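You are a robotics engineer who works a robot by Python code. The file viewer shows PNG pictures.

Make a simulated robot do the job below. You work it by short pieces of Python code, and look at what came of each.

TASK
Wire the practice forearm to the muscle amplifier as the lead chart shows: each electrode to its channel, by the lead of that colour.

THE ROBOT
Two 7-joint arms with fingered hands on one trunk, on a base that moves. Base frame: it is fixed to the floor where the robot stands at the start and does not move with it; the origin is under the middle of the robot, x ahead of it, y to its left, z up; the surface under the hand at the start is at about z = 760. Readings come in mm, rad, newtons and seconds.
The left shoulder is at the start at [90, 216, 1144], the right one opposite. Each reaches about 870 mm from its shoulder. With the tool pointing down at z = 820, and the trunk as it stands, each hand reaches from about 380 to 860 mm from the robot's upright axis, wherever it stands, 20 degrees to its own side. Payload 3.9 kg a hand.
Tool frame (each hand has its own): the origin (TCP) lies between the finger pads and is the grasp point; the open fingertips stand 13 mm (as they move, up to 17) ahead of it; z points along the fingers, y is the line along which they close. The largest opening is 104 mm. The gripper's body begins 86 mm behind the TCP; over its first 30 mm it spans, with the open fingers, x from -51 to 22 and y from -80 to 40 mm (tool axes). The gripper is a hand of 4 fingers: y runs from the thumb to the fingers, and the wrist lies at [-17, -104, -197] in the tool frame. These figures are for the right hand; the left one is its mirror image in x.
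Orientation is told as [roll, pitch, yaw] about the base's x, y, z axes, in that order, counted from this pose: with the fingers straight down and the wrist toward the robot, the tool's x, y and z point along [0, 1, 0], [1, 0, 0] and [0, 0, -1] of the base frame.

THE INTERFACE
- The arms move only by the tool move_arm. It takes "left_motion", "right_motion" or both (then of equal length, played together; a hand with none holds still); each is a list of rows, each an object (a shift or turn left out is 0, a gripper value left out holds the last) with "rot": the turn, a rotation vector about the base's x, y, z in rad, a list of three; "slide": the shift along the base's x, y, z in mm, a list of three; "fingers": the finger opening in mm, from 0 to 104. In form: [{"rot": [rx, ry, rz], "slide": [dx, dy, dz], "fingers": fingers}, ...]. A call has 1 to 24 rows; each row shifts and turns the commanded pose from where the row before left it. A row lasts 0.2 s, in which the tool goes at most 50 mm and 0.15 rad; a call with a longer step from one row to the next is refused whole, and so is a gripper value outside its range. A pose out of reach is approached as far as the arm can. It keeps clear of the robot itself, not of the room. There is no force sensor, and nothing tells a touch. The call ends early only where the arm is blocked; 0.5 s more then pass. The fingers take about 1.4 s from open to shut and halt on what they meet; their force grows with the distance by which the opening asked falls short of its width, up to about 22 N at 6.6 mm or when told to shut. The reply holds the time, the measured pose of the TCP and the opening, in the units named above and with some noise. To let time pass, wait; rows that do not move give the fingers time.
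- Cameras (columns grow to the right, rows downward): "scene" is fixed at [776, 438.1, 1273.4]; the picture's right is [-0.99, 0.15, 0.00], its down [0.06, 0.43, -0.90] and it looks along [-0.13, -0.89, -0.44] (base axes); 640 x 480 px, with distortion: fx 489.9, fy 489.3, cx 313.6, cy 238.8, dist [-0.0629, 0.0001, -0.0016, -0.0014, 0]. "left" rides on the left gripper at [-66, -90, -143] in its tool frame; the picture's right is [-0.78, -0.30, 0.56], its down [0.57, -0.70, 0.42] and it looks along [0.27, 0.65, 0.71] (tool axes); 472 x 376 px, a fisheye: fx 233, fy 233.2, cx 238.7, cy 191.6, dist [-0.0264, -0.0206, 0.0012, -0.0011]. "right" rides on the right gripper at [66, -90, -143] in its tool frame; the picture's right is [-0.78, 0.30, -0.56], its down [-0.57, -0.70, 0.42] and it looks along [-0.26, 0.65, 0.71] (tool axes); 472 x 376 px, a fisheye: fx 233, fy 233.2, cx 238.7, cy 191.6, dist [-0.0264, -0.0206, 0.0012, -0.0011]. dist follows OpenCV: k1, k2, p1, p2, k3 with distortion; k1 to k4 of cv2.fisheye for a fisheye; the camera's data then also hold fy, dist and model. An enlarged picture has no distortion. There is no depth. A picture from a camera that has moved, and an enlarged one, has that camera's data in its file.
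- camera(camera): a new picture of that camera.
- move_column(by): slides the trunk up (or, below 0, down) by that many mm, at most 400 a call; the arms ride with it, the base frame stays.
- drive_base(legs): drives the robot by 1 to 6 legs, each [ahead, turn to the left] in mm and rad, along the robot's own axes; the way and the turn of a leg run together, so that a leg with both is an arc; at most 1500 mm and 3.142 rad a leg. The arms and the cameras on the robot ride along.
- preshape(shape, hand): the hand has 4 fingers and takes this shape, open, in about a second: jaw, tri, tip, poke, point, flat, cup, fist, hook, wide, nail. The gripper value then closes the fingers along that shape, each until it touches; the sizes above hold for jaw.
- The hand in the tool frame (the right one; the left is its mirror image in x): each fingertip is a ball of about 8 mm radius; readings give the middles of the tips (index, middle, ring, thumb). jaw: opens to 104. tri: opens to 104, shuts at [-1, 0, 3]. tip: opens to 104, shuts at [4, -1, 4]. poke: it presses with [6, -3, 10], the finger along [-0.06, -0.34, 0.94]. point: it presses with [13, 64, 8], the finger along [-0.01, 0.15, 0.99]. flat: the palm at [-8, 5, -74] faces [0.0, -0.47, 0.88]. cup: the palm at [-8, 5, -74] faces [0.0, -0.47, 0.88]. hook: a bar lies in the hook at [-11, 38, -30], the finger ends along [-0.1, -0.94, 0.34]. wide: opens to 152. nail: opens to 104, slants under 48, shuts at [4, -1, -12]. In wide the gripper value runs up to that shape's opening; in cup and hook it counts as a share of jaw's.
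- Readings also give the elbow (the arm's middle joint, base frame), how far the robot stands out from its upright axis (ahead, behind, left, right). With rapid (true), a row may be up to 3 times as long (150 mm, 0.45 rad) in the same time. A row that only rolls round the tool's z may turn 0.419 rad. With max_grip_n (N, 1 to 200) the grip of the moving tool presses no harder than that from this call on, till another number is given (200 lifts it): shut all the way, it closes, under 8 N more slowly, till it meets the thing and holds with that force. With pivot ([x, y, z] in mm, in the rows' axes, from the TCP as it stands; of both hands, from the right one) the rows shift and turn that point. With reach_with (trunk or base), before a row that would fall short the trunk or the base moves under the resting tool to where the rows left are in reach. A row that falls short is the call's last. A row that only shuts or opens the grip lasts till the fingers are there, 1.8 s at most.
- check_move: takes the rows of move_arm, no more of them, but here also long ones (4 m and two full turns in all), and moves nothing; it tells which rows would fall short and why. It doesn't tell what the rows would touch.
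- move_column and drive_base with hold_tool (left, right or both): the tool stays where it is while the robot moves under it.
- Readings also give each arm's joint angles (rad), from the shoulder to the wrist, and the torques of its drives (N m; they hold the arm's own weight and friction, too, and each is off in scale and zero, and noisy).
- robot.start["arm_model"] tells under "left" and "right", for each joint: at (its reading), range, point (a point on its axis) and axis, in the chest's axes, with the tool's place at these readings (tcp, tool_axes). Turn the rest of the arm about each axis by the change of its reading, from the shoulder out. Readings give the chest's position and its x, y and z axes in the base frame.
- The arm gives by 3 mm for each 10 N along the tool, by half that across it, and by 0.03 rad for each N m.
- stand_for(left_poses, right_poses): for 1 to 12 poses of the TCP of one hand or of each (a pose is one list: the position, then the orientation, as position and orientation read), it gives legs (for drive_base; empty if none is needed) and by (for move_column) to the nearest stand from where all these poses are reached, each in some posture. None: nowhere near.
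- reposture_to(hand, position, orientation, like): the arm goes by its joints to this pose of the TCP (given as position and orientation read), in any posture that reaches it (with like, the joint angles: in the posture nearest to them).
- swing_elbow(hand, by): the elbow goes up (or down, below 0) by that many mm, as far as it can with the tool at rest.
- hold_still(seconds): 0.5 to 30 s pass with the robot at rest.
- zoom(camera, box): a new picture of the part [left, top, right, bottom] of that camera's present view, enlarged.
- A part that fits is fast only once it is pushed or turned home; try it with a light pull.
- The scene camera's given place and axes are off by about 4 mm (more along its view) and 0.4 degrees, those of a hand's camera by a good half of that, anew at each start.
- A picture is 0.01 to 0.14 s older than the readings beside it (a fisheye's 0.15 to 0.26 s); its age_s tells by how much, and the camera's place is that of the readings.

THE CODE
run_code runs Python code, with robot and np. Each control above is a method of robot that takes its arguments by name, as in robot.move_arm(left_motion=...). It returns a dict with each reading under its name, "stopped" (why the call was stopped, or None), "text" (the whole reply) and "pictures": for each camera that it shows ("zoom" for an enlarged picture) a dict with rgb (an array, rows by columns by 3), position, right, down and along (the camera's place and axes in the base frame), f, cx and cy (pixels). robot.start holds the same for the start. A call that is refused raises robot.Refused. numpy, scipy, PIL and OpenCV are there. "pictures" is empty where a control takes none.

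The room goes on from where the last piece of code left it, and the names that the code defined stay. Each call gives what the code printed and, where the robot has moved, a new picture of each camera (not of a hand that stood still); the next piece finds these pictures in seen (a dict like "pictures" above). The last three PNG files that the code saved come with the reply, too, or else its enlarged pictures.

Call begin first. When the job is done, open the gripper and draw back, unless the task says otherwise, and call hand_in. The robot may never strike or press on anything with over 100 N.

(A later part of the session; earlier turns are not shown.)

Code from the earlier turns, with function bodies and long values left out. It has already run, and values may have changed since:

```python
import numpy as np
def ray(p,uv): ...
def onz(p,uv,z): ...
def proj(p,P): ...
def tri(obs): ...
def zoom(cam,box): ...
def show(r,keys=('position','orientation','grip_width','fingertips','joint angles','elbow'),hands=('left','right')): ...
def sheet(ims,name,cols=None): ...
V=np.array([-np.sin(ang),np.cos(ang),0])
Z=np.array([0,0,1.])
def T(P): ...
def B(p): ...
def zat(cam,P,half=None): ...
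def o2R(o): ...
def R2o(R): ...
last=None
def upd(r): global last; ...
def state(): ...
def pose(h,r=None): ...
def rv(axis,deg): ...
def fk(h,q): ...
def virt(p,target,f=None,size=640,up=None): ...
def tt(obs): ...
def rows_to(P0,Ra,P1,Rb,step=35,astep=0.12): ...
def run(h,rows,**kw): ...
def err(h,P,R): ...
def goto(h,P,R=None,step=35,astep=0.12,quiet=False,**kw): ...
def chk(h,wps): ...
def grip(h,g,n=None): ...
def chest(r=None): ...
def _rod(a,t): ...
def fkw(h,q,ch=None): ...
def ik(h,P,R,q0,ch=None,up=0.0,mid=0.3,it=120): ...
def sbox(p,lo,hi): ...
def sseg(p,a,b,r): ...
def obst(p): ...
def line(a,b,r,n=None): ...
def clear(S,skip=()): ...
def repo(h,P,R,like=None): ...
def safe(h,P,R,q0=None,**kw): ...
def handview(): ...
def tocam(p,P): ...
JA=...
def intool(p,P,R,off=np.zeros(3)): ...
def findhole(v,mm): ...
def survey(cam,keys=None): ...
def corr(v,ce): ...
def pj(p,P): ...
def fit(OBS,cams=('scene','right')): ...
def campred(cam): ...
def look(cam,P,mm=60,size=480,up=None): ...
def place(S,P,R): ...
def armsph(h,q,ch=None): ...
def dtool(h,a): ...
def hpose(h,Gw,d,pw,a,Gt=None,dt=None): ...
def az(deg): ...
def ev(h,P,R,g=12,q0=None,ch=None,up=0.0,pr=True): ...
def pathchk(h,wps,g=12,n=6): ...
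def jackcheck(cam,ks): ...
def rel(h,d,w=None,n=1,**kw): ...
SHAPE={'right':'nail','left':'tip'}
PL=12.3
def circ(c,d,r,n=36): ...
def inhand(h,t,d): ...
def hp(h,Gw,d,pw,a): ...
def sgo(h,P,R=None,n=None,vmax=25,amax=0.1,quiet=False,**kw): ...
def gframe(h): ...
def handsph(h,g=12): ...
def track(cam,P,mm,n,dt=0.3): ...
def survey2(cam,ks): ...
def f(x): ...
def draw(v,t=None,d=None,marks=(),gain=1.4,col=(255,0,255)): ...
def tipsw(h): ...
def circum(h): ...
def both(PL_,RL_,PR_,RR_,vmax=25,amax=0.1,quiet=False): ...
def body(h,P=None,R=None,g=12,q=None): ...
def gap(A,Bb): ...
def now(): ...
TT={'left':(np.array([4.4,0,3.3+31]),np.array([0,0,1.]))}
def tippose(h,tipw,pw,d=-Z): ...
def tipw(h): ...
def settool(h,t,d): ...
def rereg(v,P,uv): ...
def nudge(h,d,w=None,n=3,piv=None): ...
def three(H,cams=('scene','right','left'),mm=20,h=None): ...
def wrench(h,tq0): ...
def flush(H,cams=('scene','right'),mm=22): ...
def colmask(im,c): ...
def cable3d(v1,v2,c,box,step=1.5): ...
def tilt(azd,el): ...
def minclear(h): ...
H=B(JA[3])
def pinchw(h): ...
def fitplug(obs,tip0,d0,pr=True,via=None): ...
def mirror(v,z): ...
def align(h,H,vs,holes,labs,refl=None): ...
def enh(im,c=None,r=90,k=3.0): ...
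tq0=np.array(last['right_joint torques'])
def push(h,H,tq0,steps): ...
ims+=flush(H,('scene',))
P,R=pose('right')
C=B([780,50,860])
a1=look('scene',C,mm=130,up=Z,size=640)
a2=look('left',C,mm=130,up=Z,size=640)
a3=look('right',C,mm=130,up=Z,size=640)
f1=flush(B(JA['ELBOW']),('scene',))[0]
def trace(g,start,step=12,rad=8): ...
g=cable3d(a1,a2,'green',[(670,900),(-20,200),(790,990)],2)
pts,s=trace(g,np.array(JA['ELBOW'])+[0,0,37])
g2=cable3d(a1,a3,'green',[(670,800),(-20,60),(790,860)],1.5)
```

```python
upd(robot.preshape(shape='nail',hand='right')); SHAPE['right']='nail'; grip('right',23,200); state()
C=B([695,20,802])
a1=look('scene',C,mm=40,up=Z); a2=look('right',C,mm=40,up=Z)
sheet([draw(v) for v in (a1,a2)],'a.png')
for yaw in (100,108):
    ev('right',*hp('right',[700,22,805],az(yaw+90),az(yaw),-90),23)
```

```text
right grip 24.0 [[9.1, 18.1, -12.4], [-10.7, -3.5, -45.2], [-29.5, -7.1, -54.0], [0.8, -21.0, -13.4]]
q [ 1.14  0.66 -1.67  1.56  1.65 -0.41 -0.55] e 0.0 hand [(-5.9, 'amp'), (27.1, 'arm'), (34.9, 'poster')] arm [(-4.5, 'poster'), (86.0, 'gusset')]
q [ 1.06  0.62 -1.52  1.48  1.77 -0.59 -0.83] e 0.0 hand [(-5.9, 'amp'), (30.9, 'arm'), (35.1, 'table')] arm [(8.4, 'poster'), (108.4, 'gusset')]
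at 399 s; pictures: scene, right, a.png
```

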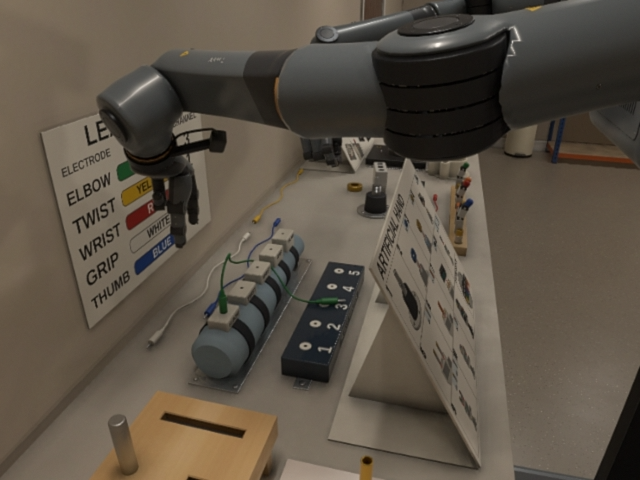

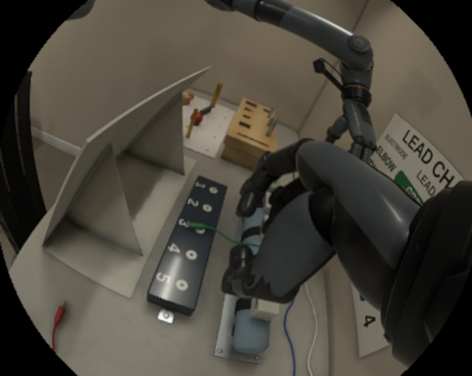

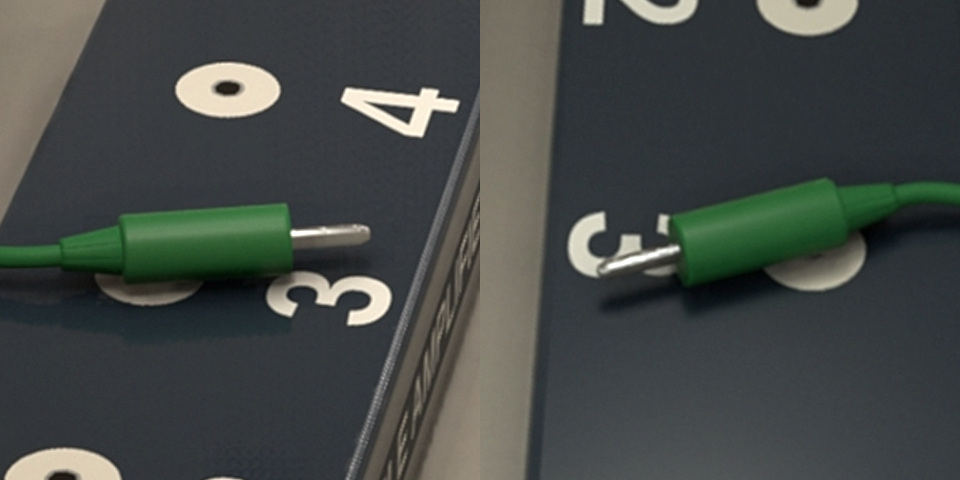

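```python
t,dd=fitplug([(a1,dict(tip=(361,235),face=(290,239),rear=(124,249),relief=(62,255))),(a2,dict(tip=(127,269),face=(199,250),rear=(356,210),relief=(414,196)))],C,az(195))
Gw=t-dd*(PL+17); Gw[2]=805.3; dh=dd.copy(); dh[2]=0; dh/=np.linalg.norm(dh)
c0,C0=chest()
Pg,Rg=hpose('right',Gw,dh,np.cross(dh,Z),-90)
for dv in (0,-100,-180):
  for up in (0.03,0.15):
    print(dv,up,end=' '); ev('right',Pg,Rg,23,ch=(c0+V*dv,C0),up=up)
SHAPE['left']='nail'
Pg2,Rg2=hpose('left',Gw,dh,-np.cross(dh,Z),-90)
for up in (0.03,0.15): print('left',end=' '); ev('left',Pg2,Rg2,23,up=up)
SHAPE['left']='tri'
```

```text
fit res [-0.6 -0.  -0.7  0.  -0.1 -0.   0.1 -0.3 -0.3 -0.1 -0.2  0.1 -0.5  0.2 -0.7  0.1] tip [676.37  13.63 801.68] dir [-0.94 -0.33 -0.01] 
0 0.03 q [ 1.2   0.59 -1.67  1.43  2.01 -0.52 -0.97] e 0.0 hand [(-5.6, 'amp'), (27.8, 'arm'), (35.4, 'table')] arm [(27.3, 'poster'), (122.5, 'gusset')]
0 0.15 q [ 1.41  0.51 -1.93  1.35  2.52 -0.42 -1.26] e 0.0 hand [(-5.6, 'amp'), (27.8, 'arm'), (35.4, 'table')] arm [(50.4, 'poster'), (137.4, 'elec')]
-100 0.03 q [ 1.25  0.31 -1.68  1.21  1.98 -0.51 -0.84] e 0.0 hand [(-5.6, 'amp'), (27.8, 'arm'), (35.4, 'table')] arm [(22.6, 'poster'), (116.4, 'gusset')]
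-100 0.15 q [ 1.42  0.23 -1.91  1.14  2.47 -0.43 -1.1 ] e 0.0 hand [(-5.6, 'amp'), (27.8, 'arm'), (35.4, 'table')] arm [(41.2, 'poster'), (131.9, 'gusset')]
-180 0.03 q [ 1.22  0.02 -1.58  0.87  1.93 -0.61 -0.86] e 0.0 hand [(-5.6, 'amp'), (27.8, 'arm'), (35.4, 'table')] arm [(14.3, 'poster'), (114.4, 'gusset')]
-180 0.15 q [ 1.37 -0.04 -1.81  0.8   2.36 -0.54 -1.02] e 0.0 hand [(-5.6, 'amp'), (27.8, 'arm'), (35.4, 'table')] arm [(28.4, 'poster'), (124.9, 'gusset')]
left q [ 0.87  0.82 -1.56  1.72  0.6  -0.43  0.6 ] e 0.0 hand [(-5.6, 'amp'), (5.5, 'poster'), (17.1, 'arm')] arm [(-50.3, 'poster'), (26.0, 'gusset')]
left q [ 1.17  0.8  -1.96  1.64  0.15 -0.21  1.31] e 0.0 hand [(-5.6, 'amp'), (5.5, 'poster'), (17.1, 'arm')] arm [(-48.9, 'poster'), (27.3, 'gusset')]
at 399 s; pictures: none, as the robot has not moved
```

```python
def swing(h,by):
    r=upd(robot.swing_elbow(hand=h,by=by)); print(h,'elbow',T(r[h+'_elbow']),r[h+'_joint angles'],minclear(h))
def armclear(h): return clear(armsph(h,last[h+'_joint angles']))[0]
def descend(h,Pg,Rg,zs,lim=25):
    for dz in zs:
        sgo(h,Pg+Z*dz,Rg,vmax=15,quiet=True); c=armclear(h)
        if c[0]<lim+15 and c[1]=='poster': swing(h,50); c=armclear(h)
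        print(dz,c,T(last[h+'_elbow']))
        if c[0]<lim or last['stopped']: return False
    return True
def nailpick(h,Pg,Rg,Gw,cams=('scene',)):
    e,_=err(h,Pg,Rg); rel(h,e,n=4); print('down',T(pose(h)[0]-Pg))
    grip(h,0,5); ims=[draw(look(c,Gw,mm=35,up=Z)) for c in cams+(h,)]
    rel(h,[0,0,24],n=3); print(last[h+'_grip_width'],last[h+'_fingertips']); grip(h,0,8)
    ims+=[draw(look(c,Gw+Z*22,mm=35,up=Z)) for c in cams+(h,)]; sheet(ims,'a.png',len(cams)+1)
pathchk('right',[(Pg+Z*130,Rg)],23); sgo('right',Pg+Z*130,Rg); swing('right',70)
if descend('right',Pg,Rg,[80,40,10]):
    state(); a1=look('scene',Gw,mm=35,up=Z); a2=look('right',Gw,mm=35,up=Z); sheet([draw(v,t,dd,tipsw('right')) for v in (a1,a2)],'a.png')
```

```text
path: hand (46.2, 'poster') arm (95.1, 'poster') ik 0.0 q [ 1.25  0.81 -1.45  1.75  1.81 -0.71 -0.67]
right at [707.83  24.6  922.  ] err [0.26 0.7  0.16] 0.39 elbow [ 548.32 -342.87 1269.1 ] q [1.377, 0.815, -1.597, 1.744, 1.953, -0.618, -0.716]
right elbow [ 560.97 -295.67 1335.1 ] [1.682, 0.724, -1.925, 1.677, 2.48, -0.452, -1.028] (46.0, 'poster')
80 (77.2, 'poster') [ 568.22 -294.77 1293.8 ]
40 (61.1, 'poster') [ 567.84 -283.25 1262.6 ]
10 (48.0, 'poster') [ 568.34 -280.41 1234.7 ]
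at 408 s; pictures: scene, right, a.png
```

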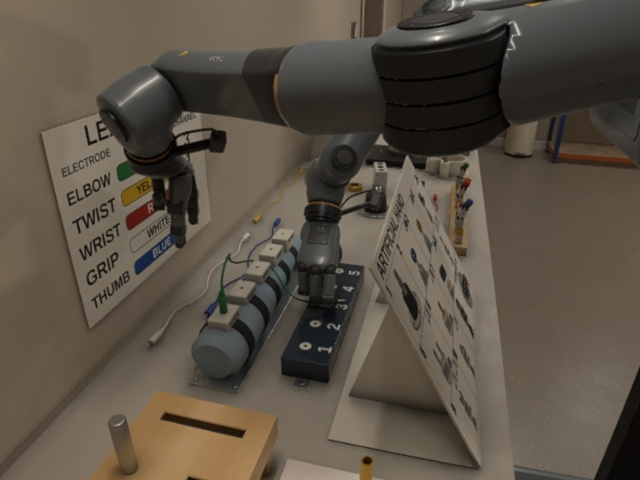

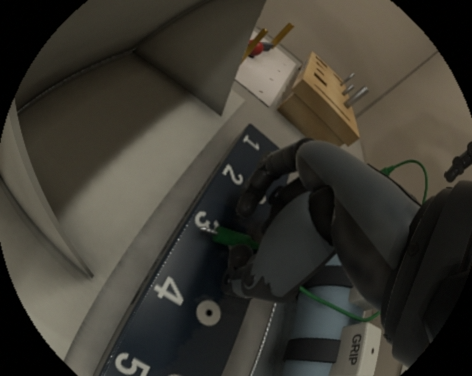

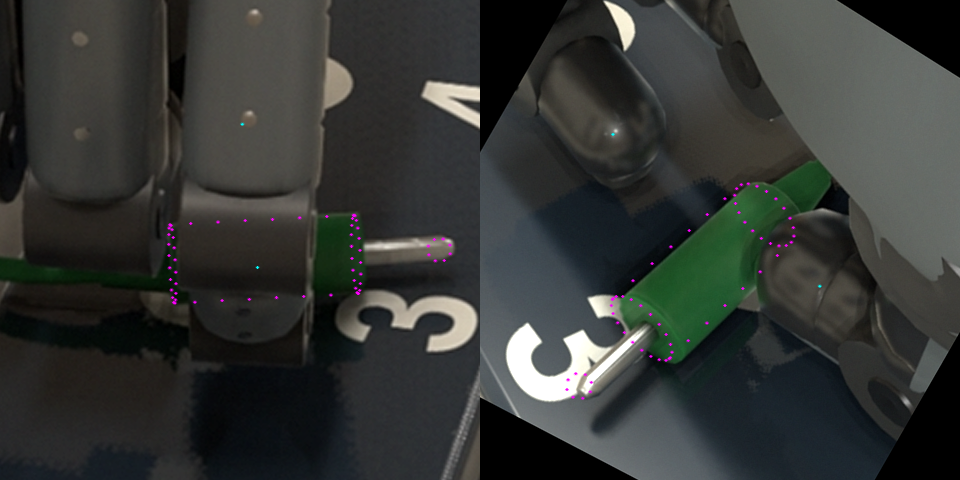

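```python
nailpick('right',Pg-Z*0.4,Rg,Gw); print(armclear('right'))
```

```text
down [-1.67 -0.23  0.74]
right grip 6.5 [[8.4, 8.2, -12.6], [-11.0, -3.0, -50.5], [-30.4, -6.6, -58.2], [0.8, -13.6, -13.9]]
4.5 [[8.1, 6.8, -11.9], [-10.5, -3.3, -54.9], [-29.6, -6.8, -62.1], [0.9, -14.9, -12.5]]
right grip 4.5 [[8.1, 6.8, -11.9], [-10.6, -1.7, -57.1], [-30.6, -5.1, -63.8], [-0.5, -14.0, -14.1]]
(53.2, 'poster')
at 412 s; pictures: scene, right, a.png
```

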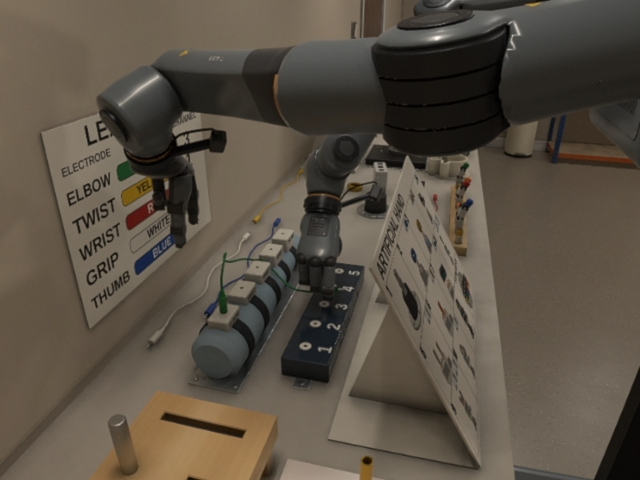

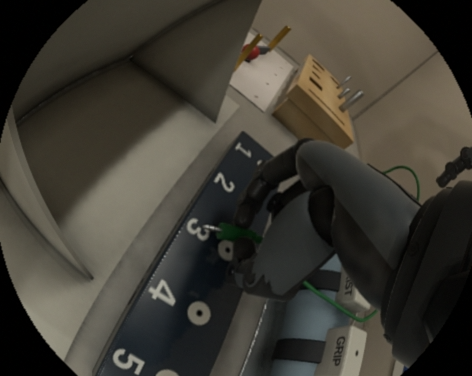

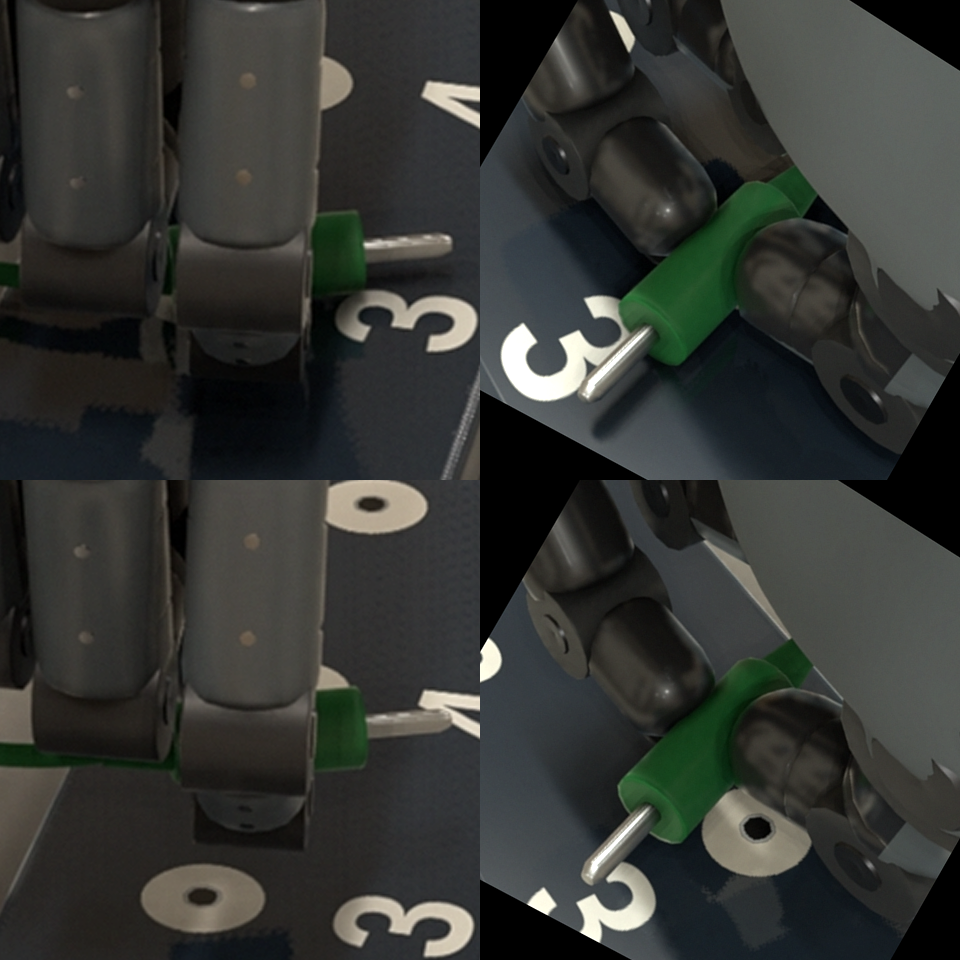

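```python
A=B(JA['ELBOW'])+Z*37
sgo('left',*hp('left',[880,230,1060],-Z,az(-50),10))
P,R=pose('right'); sgo('right',P+B([30,0,90]),vmax=12); sgo('right',P+B([70,0,190]),vmax=15)
a0=look('scene',B([800,70,930]),mm=140,up=Z)
Pr,Rr=hp('right',[805,30,1228],tilt(135,65),az(45),-90)
Pl,Rl=hp('left',[815,215,1110],tilt(-90,62),az(-10),-90)
pathchk('right',[(Pr,Rr)]); pathchk('left',[(Pl,Rl)],60); print(gap(body('left',Pl,Rl),body('right',Pr,Rr)))
sheet([a0],'a.png')
```

```text
left at [ 879.26  228.82 1065.7 ] err [-0.62  2.   -1.75] 0.43 elbow [ 505.27  409.83 1265.1 ] q [1.225, 1.047, -1.051, 1.251, 1.957, -1.11, -0.48]
right at [738.8   25.23 907.5 ] err [-2.26  1.31 -1.2 ] 0.0 elbow [ 568.14 -297.32 1300.8 ] q [1.566, 0.675, -1.826, 1.515, 2.417, -0.559, -1.058]
right at [ 777.05   26.23 1004.9 ] err [-0.51  0.31  1.4 ] 0.0 elbow [ 564.03 -297.93 1335.7 ] q [1.662, 0.737, -1.696, 1.456, 2.424, -0.773, -0.993]
path: hand (101.5, 'wall') arm (133.9, 'wall') ik 0.0 q [ 1.56  0.9  -1.29  1.33  2.63 -0.99  0.38]
path: hand (65.7, 'wall') arm (139.5, 'wall') ik 0.0 q [ 0.76  1.38 -0.74  1.65  2.41 -0.73  0.27]
177.92403294308696
at 420 s; pictures: scene, right, left, a.png
```

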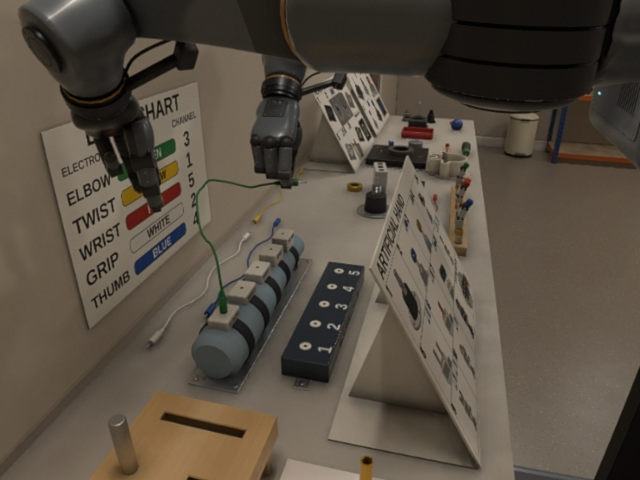

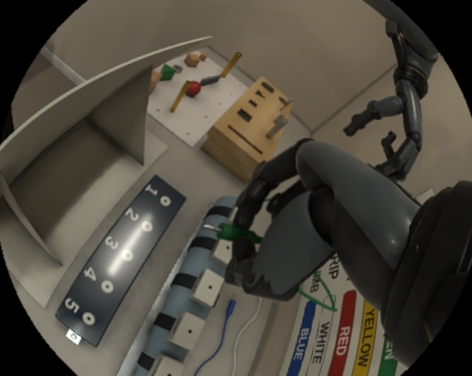

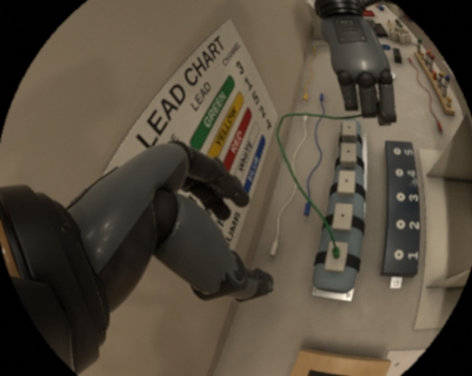

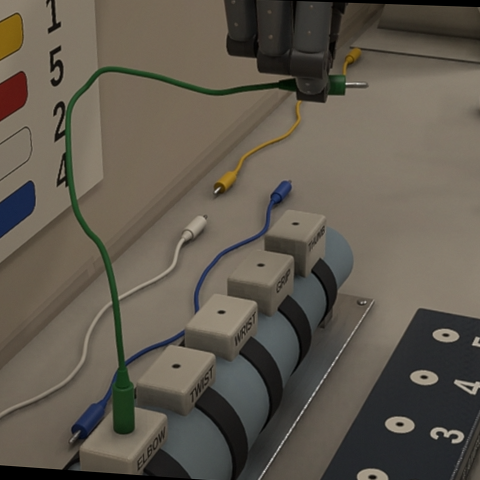

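```python
both(Pl,Rl,Pr,Rr,vmax=20); state(); now()
C=B([818,95,1050])
def findcable(col,C,cams=('scene','left'),half=(60,90,130)):
    vs=[look(c,C,mm=150,up=Z,size=560) for c in cams]; c=T(C)
    g=cable3d(vs[0],vs[1],col,[(c[i]-half[i],c[i]+half[i]) for i in range(3)],2)
    for z0 in np.arange(c[2]-half[2]+10,c[2]+half[2],20):
        m=abs(g[:,2]-z0)<3
        if m.any(): print(round(z0),np.median(g[m],0)[:2].round(),np.ptp(g[m],axis=0)[:2])
    sheet(vs,'a.png'); return g
g=findcable('green',C)
```

```text
left at [ 813.74  219.3  1111.8 ] err [ 0.37 -1.34  1.13] 0.54 elbow [ 407.64  484.62 1274.1 ] q [0.888, 1.424, -0.908, 1.637, 2.538, -0.691, 0.202]
right at [ 797.37   38.13 1218.5 ] err [ 0.82 -0.79 -0.13] 0.37 elbow [ 542.64 -349.09 1313.  ] q [1.471, 0.887, -1.154, 1.349, 2.498, -1.014, 0.454]
left hand [(138.2, 'wall'), (185.3, 'wood')] arm [(225.6, 'poster'), (227.9, 'wall')]
right hand [(113.4, 'wall'), (265.7, 'poster')] arm [(151.7, 'wall'), (286.1, 'poster')]
between 179
1010 [808. 119.] [0. 0.]
1130 [806.  29.] [ 2. 12.]
at 426 s; pictures: scene, right, left, a.png
```

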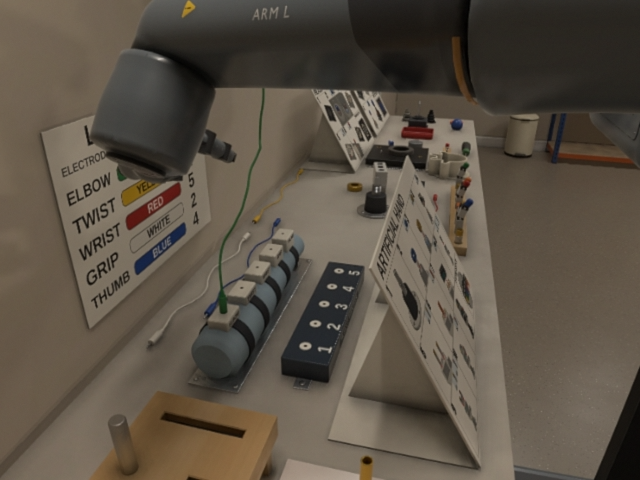

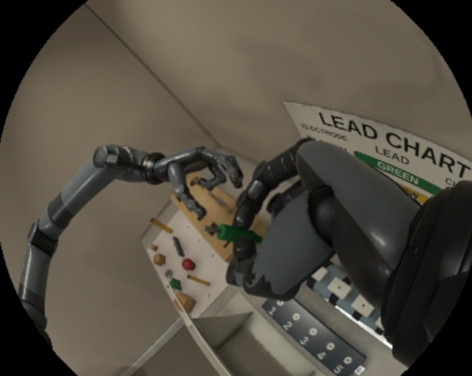

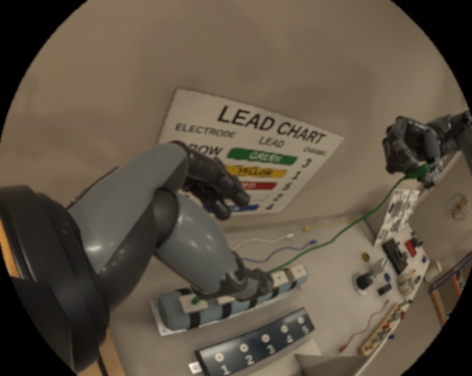

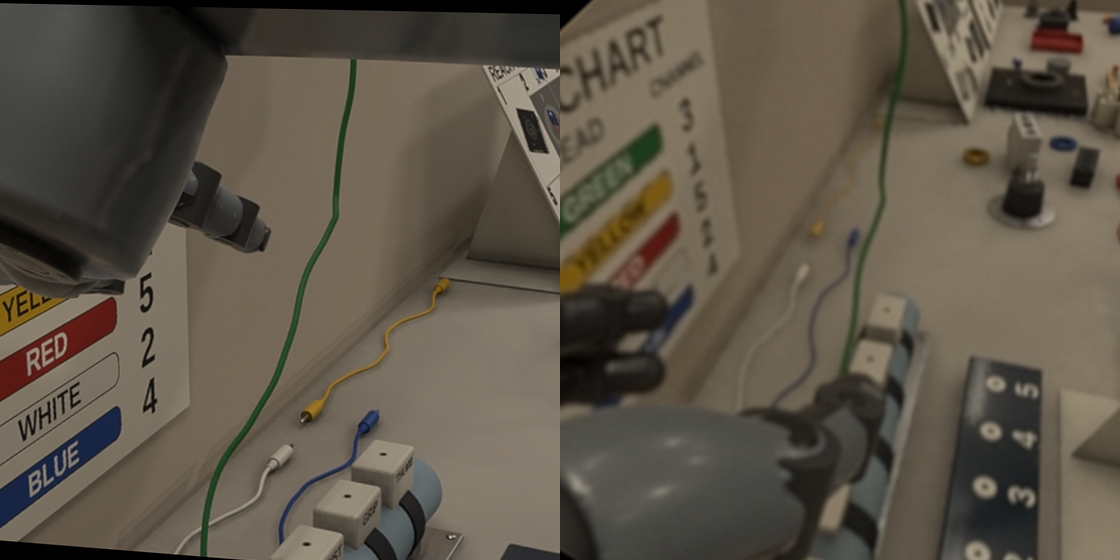

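```python
vs=[look(c,C,mm=150,up=Z,size=560) for c in ('scene','left')]
print(tt([(vs[0],(337,215)),(vs[1],(324,200))]),tt([(vs[0],(307,270)),(vs[1],(304,255))]))
C,_=tri([(vs[0],(307,270)),(vs[1],(304,255))])
P,R=pose('right'); rel_end=P+R@(gframe('right')[0]-20*gframe('right')[3]); print(T(rel_end),np.linalg.norm(rel_end-C),np.linalg.norm(A-C))
Pl,Rl=hpose('left',C,tilt(-95,62),az(-10),-90); Pl=Pl+Rl[:,2]*16
pathchk('left',[(Pl,Rl)],60); print(gap(body('left',Pl,Rl,60),body('right')))
sgo('left',Pl-Rl[:,2]*50,Rl); sgo('left',Pl,Rl,vmax=12); state()
a1=look('left',C,mm=60,up=Z); a0=look('scene',C,mm=60,up=Z)
grip('left',0,6)
a2=look('left',C,mm=60,up=Z)
sheet([a0,a1,a2],'a.png',3)
```

```text
(array([ 805.15,   48.12, 1075.35]), array([0.72, 0.72])) (array([ 812.2 ,   69.52, 1049.34]), array([1.02, 1.02]))
[ 810.22   24.99 1210.12] 166.8486562235526 187.67030264408507
path: hand (118.4, 'poster') arm (114.0, 'poster') ik 0.0 q [ 0.96  1.16 -1.14  1.82  2.02 -0.28  0.6 ]
120.62715324326473
left at [ 813.98  101.4  1068.9 ] err [ 2.49  0.69 -0.75] 0.24 elbow [ 446.52  461.86 1252.4 ] q [1.019, 1.258, -1.121, 1.768, 2.334, -0.394, 0.361]
left at [ 809.59   59.03 1045.4 ] err [-0.79 -0.45 -0.65] 0.24 elbow [ 467.91  445.28 1249.3 ] q [1.086, 1.185, -1.257, 1.799, 2.229, -0.258, 0.464]
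left grip 0.1 [[-7.6, 5.5, 4.1], [11.8, 3.6, 4.6], [30.1, -7.2, -54.3], [0.0, -7.0, 3.0]]
at 432 s; pictures: scene, left, a.png
```

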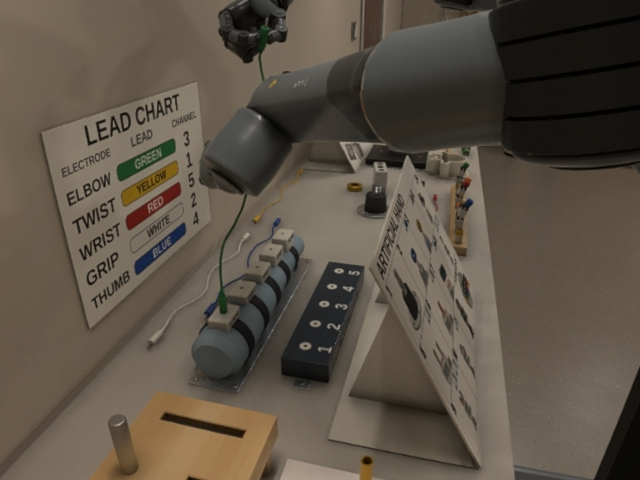

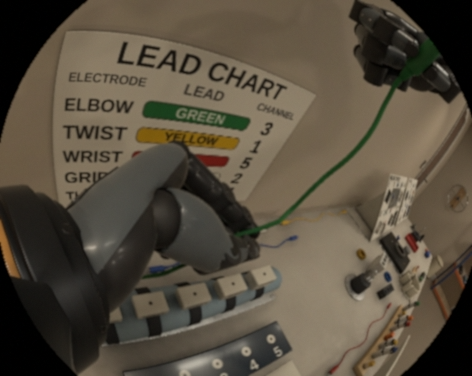

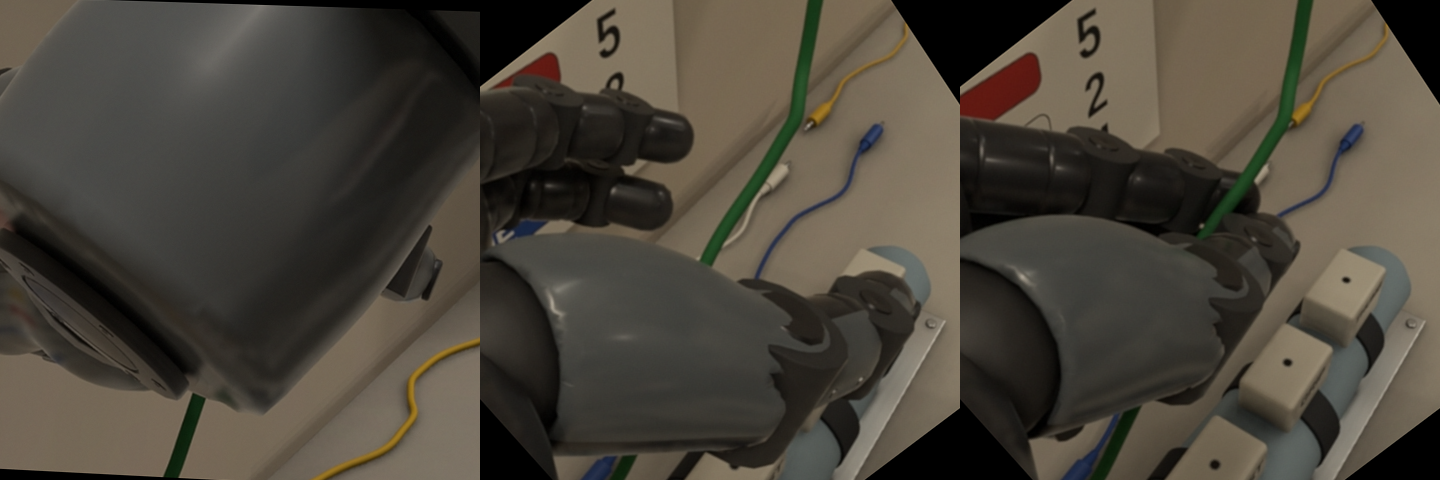

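```python
RING=B([790,135,1068]); print(np.linalg.norm(RING-A))
Pl,Rl=hpose('left',RING,tilt(-105,55),az(-15),-90); Bl=body('left',Pl,Rl)
pathchk('left',[(Pl,Rl)])
wps=[hp('right',[770,10,1150],tilt(165,35),az(75),-90),hp('right',[740,20,1030],tilt(200,0),az(110),-90),hp('right',[742,55,945],tilt(215,-25),az(125),-90)]
pathchk('right',wps); print([round(gap(Bl,body('right',*w_))) for w_ in wps])
for P,R in wps: print(np.linalg.norm(P+R@(gframe('right')[0]-20*gframe('right')[3])-RING))
r=chk('right',wps)
```

```text
181.1747461255445
path: hand (124.3, 'poster') arm (131.0, 'poster') ik 0.0 q [ 0.84  1.32 -0.9   1.82  2.23 -0.58  0.29]
path: hand (49.4, 'poster') arm (71.4, 'poster') ik 0.0 q [ 0.95  0.72 -1.1   1.72  1.61 -0.76 -1.15]
[101, 61, 63]
147.29133696882124
118.81212942763928
138.07543220653645
every row is in reach
right fingertips at the last pose, as now bent (base frame): [[699.0, -240.0, 944.0], [697.0, -256.0, 991.0], [711.0, -262.0, 1005.0], [704.0, -262.0, 945.0]]
at 432 s; pictures: scene
```

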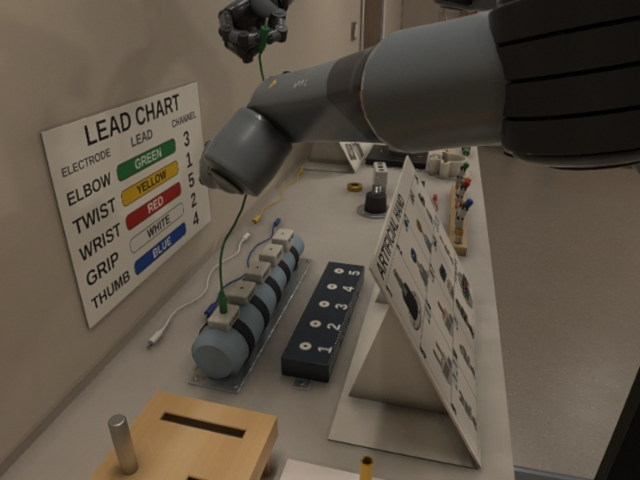

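```python
both(Pl,Rl,*wps[0],vmax=15); sgo('right',*wps[1],vmax=15); print(minclear('right')); sgo('right',*wps[2],vmax=15); state(); now()
C=B([770,100,980]); sheet([look(c,C,mm=130,up=Z) for c in ('scene','left')],'a.png')
```

```text
left at [ 789.91  138.44 1070.5 ] err [-0.73 -0.71  0.66] 0.33 elbow [ 426.48  474.34 1263.2 ] q [0.97, 1.353, -1.054, 1.799, 2.374, -0.531, 0.192]
right at [ 765.34   12.12 1136.2 ] err [ 1.03 -0.75  0.45] 0.49 elbow [ 554.31 -333.9  1305.2 ] q [1.485, 0.824, -1.192, 1.389, 2.25, -1.208, -0.037]
right at [ 745.35   20.79 1018.6 ] err [-1.25  1.1  -1.74] 0.18 elbow [ 543.22 -352.88 1259.8 ] q [1.321, 0.841, -1.258, 1.691, 1.929, -0.948, -0.682]
(123.3, 'poster')
right at [749.61  61.24 933.2 ] err [ 0.07 -0.41  1.79] 0.22 elbow [ 530.05 -355.73 1193.5 ] q [1.1, 0.777, -1.278, 1.731, 1.756, -0.625, -1.168]
left hand [(146.2, 'poster'), (155.2, 'wall')] arm [(167.8, 'poster'), (246.5, 'wall')]
right hand [(49.7, 'poster'), (80.0, 'elec')] arm [(85.1, 'poster'), (193.4, 'gusset')]
between 64
at 442 s; pictures: scene, right, left, a.png
```

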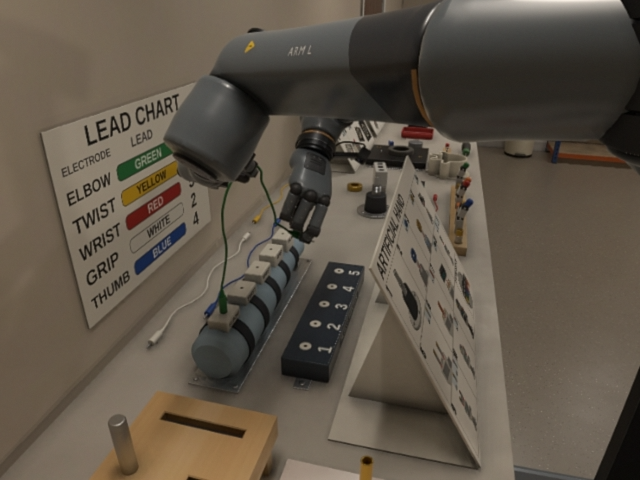

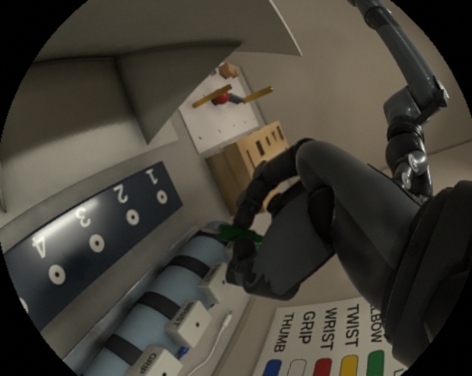

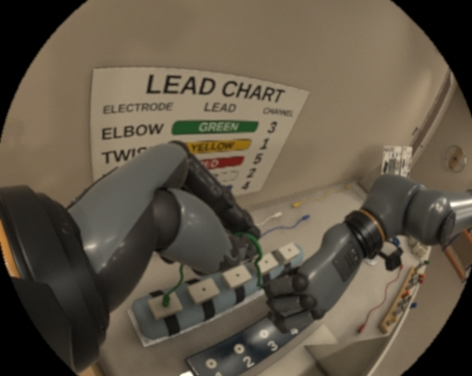

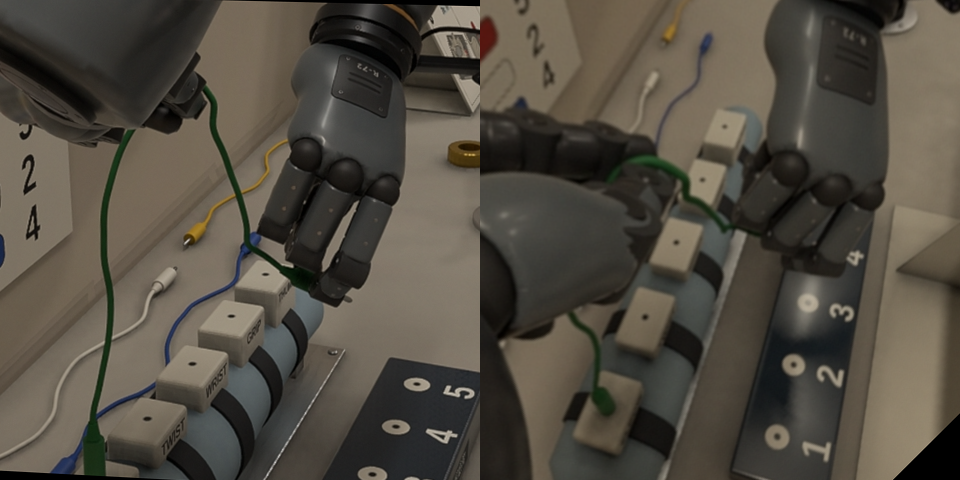

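```python
grip('right',35,200)
P,R=pose('right'); sgo('right',P+B([0,-70,30]),vmax=15)
Pr,Rr=hp('right',[790,-20,950],-Z,az(70),20)
pathchk('right',[(Pr,Rr)],30); sgo('right',Pr,Rr)
upd(robot.preshape(shape='tri',hand='right')); SHAPE['right']='tri'; grip('right',30,200); upd(robot.hold_still(seconds=3)); now()
Gd=B([782,105,905])
vs=[look(c,Gd,mm=50,up=Z) for c in ('scene','right','left')]
sheet([draw(v) for v in vs],'a.png',3)
```

```text
right grip 34.5 [[8.7, 23.7, -11.2], [-11.3, -3.7, -46.4], [-28.9, -7.4, -54.0], [-0.6, -26.5, -12.7]]
right at [750.62  -8.79 964.5 ] err [-1.08 -0.32 -1.1 ] 0.15 elbow [ 501.55 -403.9  1208.1 ] q [1.042, 0.976, -1.166, 1.834, 1.89, -0.717, -1.29]
path: hand (64.0, 'poster') arm (119.1, 'poster') ik 0.0 q [ 1.19  0.81 -1.31  1.5   1.82 -0.8  -0.1 ]
right at [786.99 -20.42 935.1 ] err [2.89 0.86 1.01] 0.33 elbow [ 537.7  -353.01 1230.3 ] q [1.239, 0.82, -1.384, 1.504, 1.873, -0.757, -0.11]
right grip 29.3 [[9.0, 22.4, 4.1], [-11.6, 23.6, 4.2], [-28.9, -7.4, -54.0], [0.1, -22.9, 2.2]]
left hand [(146.4, 'poster'), (155.2, 'wall')] arm [(168.7, 'poster'), (245.3, 'wall')]
right hand [(63.4, 'elec'), (74.7, 'arm')] arm [(134.1, 'poster'), (200.9, 'wall')]
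between 123
at 460 s; pictures: scene, right, a.png
```

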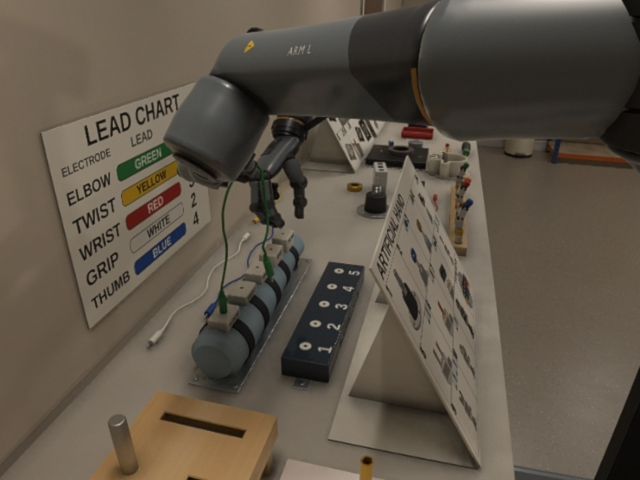

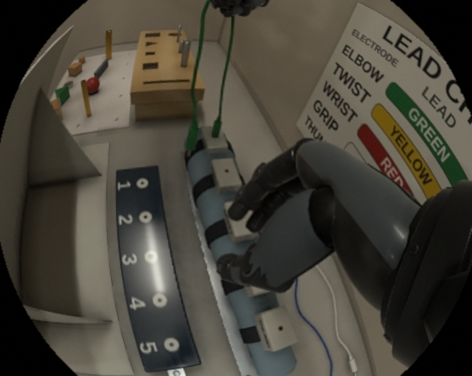

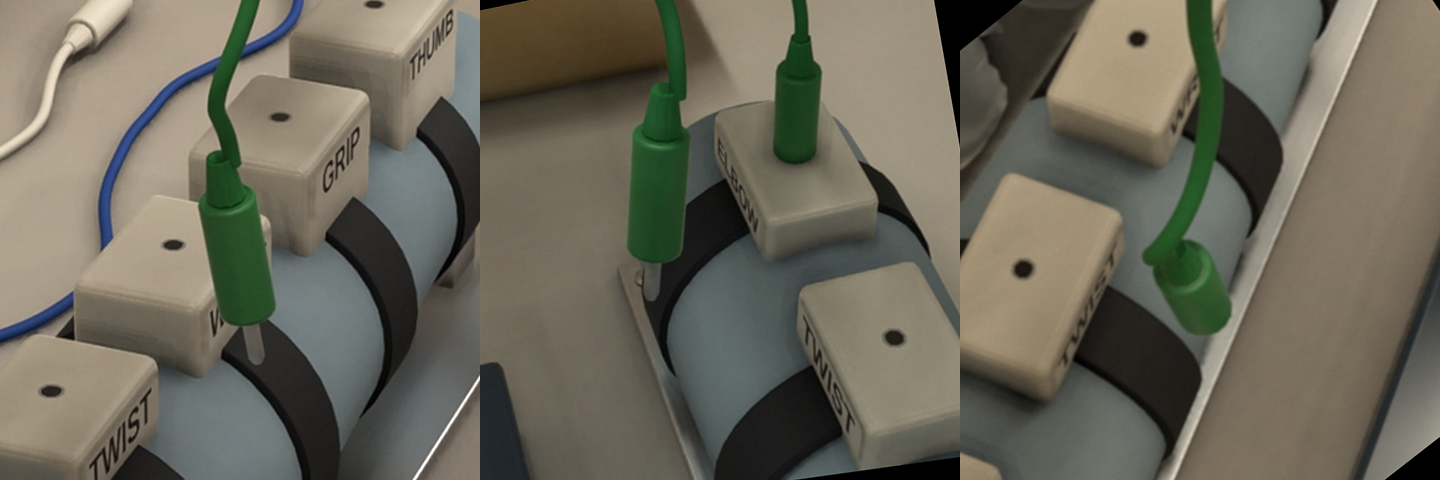

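```python
upd(robot.hold_still(seconds=4))
vs0=vs
vs=[look(c,Gd,mm=50,up=Z) for c in ('scene','right','left')]
sheet([draw(v) for v in vs],'a.png',3)
```

```text
at 465 s; pictures: scene, a.png
```

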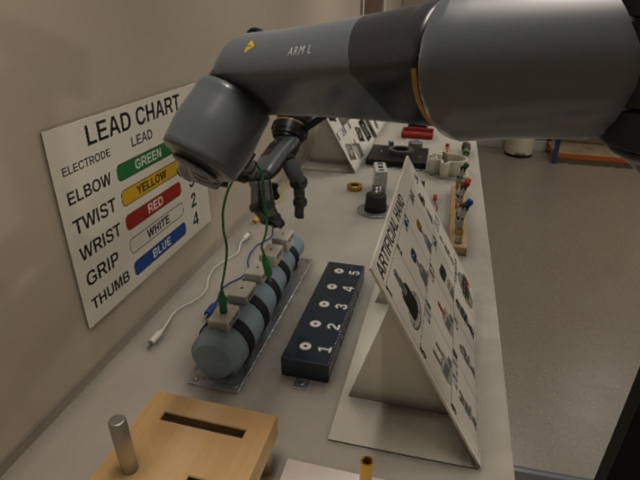

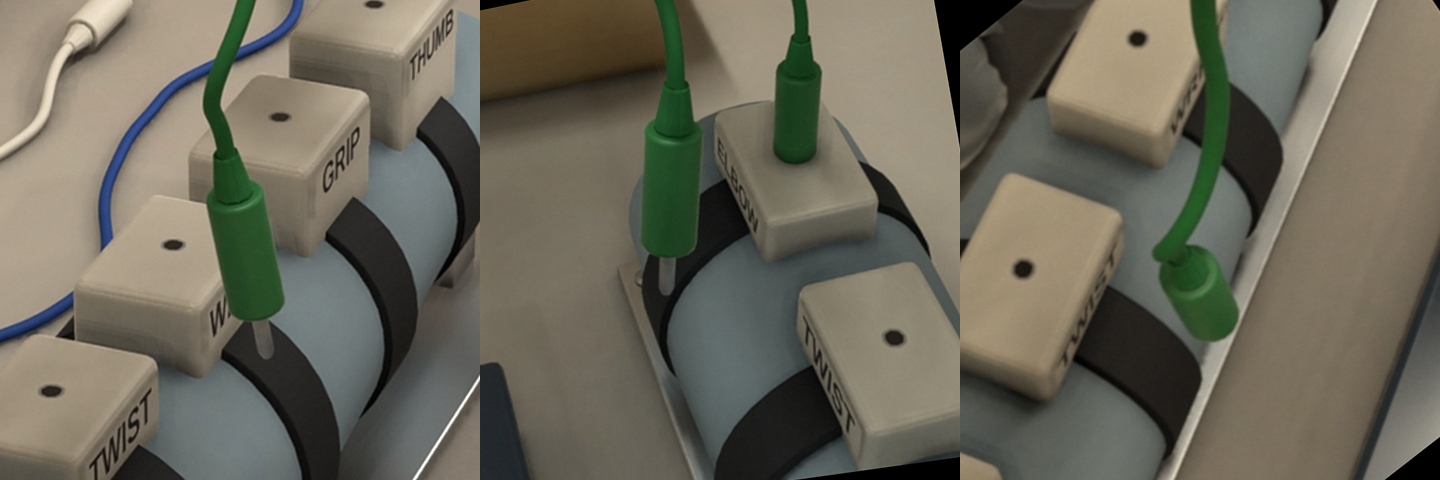

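```python
t,dd=fitplug([(vs[0],dict(tip=(266,351),face=(257,305),rear=(235,194),relief=(227,155))),(vs[1],dict(tip=(187,287),face=(189,243),rear=(193,129),relief=(196,86))),(vs0[0],dict(tip=(256,356),face=(248,311),rear=(227,199),relief=(220,160))),(vs0[1],dict(tip=(172,293),face=(175,249),rear=(180,133),relief=(183,89)))],Gd-Z*25,-Z)
Gw=t-dd*(PL+19); print(T(Gw))
Bl=body('left')
for yaw in (60,75,90):
    Pg,Rg=hpose('right',Gw,dd,az(yaw),12); print(yaw,round(gap(Bl,body('right',Pg,Rg))),end=' '); ev('right',Pg,Rg,30)
def surround(h,Gw,dd,yaw,a,t,wait=6,cams=('scene',)):
    Pg,Rg=hpose(h,Gw,dd,az(yaw),a); xi=Rg@gframe(h)[3]; xi[2]=0; xi/=np.linalg.norm(xi)
    w,e=pathchk(h,[(Pg-xi*40+Z*12,Rg),(Pg,Rg)],30)
    if min(w)[0]<8 or e>2: print('NOT MOVED'); return
    sgo(h,Pg-xi*40+Z*12,Rg); sgo(h,Pg,Rg,vmax=8); upd(robot.hold_still(seconds=wait)); now()
    vs=[look(c,Gw,mm=40,up=Z) for c in cams+(h,)]
    sheet([draw(v,t,dd,tipsw(h)) for v in vs],'a.png'); return vs
vs=surround('right',Gw,dd,78,12,t)
```

```text
fit res [ 0.4  0.8  0.2  0.5  0.2  1.1  0.1  0.9 -0.5 -0.3 -0.3 -0.5 -0.2  0.3 -0.3  0.2  2.5 -0.2  1.5 -0.4  1.2  0.5  1.   0.3  2.8 -1.7  1.8 -1.4  1.5
 -0.2  1.4 -0.2] tip [772.07 114.16 884.44] dir [-0.11 -0.17 -0.98] 
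[775.57 119.35 915.11]
60 16 q [ 1.35  0.37 -1.43  1.23  1.64 -0.88  0.09] e 0.0 hand [(43.9, 'elec'), (56.4, 'arm'), (115.1, 'poster')] arm [(118.2, 'poster'), (220.1, 'wall')]
75 15 q [ 1.32  0.24 -1.29  0.96  1.79 -1.08 -0.37] e 0.0 hand [(44.1, 'elec'), (57.4, 'arm'), (121.4, 'amp')] arm [(112.1, 'poster'), (178.7, 'wall')]
90 14 q [ 1.3  -0.02 -0.91  0.54  1.57 -1.39 -0.8 ] e 6.7 hand [(45.9, 'elec'), (59.6, 'arm'), (98.0, 'wall')] arm [(95.6, 'poster'), (142.7, 'wall')]
path: hand (44.3, 'elec') arm (84.4, 'poster') ik 14.4 q [ 1.21  0.15 -1.03  0.9   1.55 -1.23 -0.44]
NOT MOVED
at 465 s; pictures: none, as the robot has not moved
```

```python
vs=surround('right',Gw,dd,62,12,t)
```

```text
path: hand (43.9, 'elec') arm (112.1, 'poster') ik 0.0 q [ 1.32  0.36 -1.38  1.2   1.63 -0.92  0.02]
right at [810.84  99.36 932.3 ] err [-1.36 -0.73 -1.  ] 0.43 elbow [ 576.93 -206.14 1229.8 ] q [1.407, 0.319, -1.426, 1.005, 1.831, -0.942, -0.152]
right at [774.15 119.15 919.2 ] err [ 0.84 -0.26  0.1 ] 0.23 elbow [ 575.19 -218.06 1229.9 ] q [1.396, 0.367, -1.485, 1.203, 1.744, -0.85, 0.009]
left hand [(146.3, 'poster'), (155.2, 'wall')] arm [(168.5, 'poster'), (245.3, 'wall')]
right hand [(46.0, 'elec'), (59.0, 'arm')] arm [(125.9, 'poster'), (214.3, 'wall')]
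between 16
at 475 s; pictures: scene, right, a.png
```

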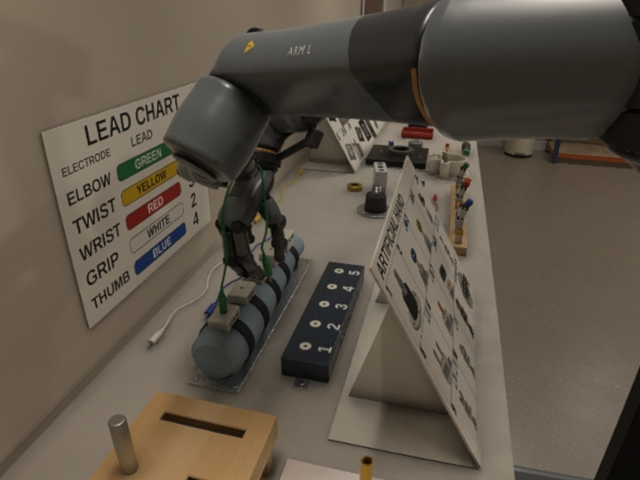

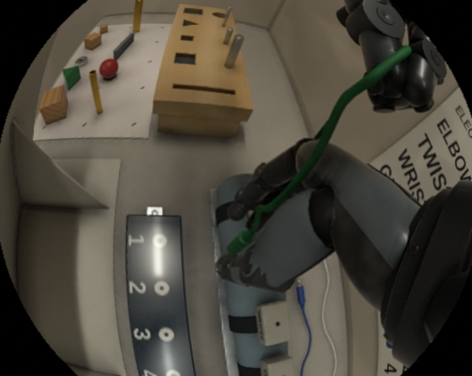

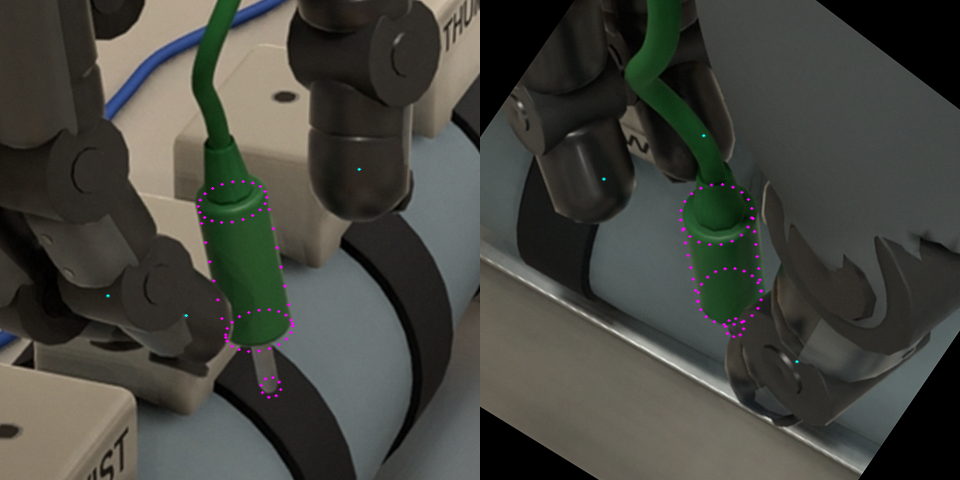

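```python
def trigrip(h,Gw,t,dd,F=13):
    grip(h,0,6); upd(robot.hold_still(seconds=1))
    grip(h,0,F); upd(robot.hold_still(seconds=2)); print(last[h+'_fingertips'],circum(h))
    s=1 if h=='right' else -1
    TT[h]=(np.array([-s*6,-4,33.5]),np.array([-s*0.08,-0.14,0.987]))
    return [draw(look(c,Gw,mm=35,up=Z),t,dd) for c in ('scene',h)]
ims=trigrip('right',Gw,t,dd)
Pr,Rr=tippose('right',B([745,50,885]),az(75))
Pl,Rl=hpose('left',B([760,165,985]),tilt(-115,40),az(-25),-90)
pathchk('right',[(Pr,Rr)]); pathchk('left',[(Pl,Rl)]); print(gap(body('left',Pl,Rl),body('right',Pr,Rr)))
P0l,R0l=pose('left'); P0r,R0r=pose('right')
print([round(gap(body('left',P0l+(Pl-P0l)*s_,R0l),body('right',P0r+(Pr-P0r)*s_,R0r))) for s_ in (0.2,0.4,0.6,0.8)])
sheet(ims,'a.png')
```

```text
right grip 4.2 [[6.5, 4.2, 2.9], [-10.4, 8.8, 4.2], [-30.8, -7.1, -58.9], [0.6, -11.2, 2.2]]
right grip 1.7 [[7.4, 1.6, 3.5], [-11.2, 8.5, 4.1], [-29.6, -4.3, -64.1], [1.1, -10.1, 2.2]]
[[7.4, 1.6, 3.5], [-11.2, 8.5, 4.1], [-30.3, -3.9, -63.3], [1.1, -10.1, 2.2]] (array([-3.75,  0.06]), np.float64(11.25768031013338), array([  8., 131., -64.]))
path: hand (44.7, 'poster') arm (75.1, 'poster') ik 0.0 q [ 1.16  0.79 -1.4   1.72  1.61 -0.56 -0.29]
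path: hand (111.9, 'poster') arm (123.2, 'poster') ik 0.0 q [ 0.81  1.32 -0.99  1.82  2.08 -0.64  0.08]
65.5867604504904
[15, 15, 22, 31]
at 481 s; pictures: scene, right, a.png
```

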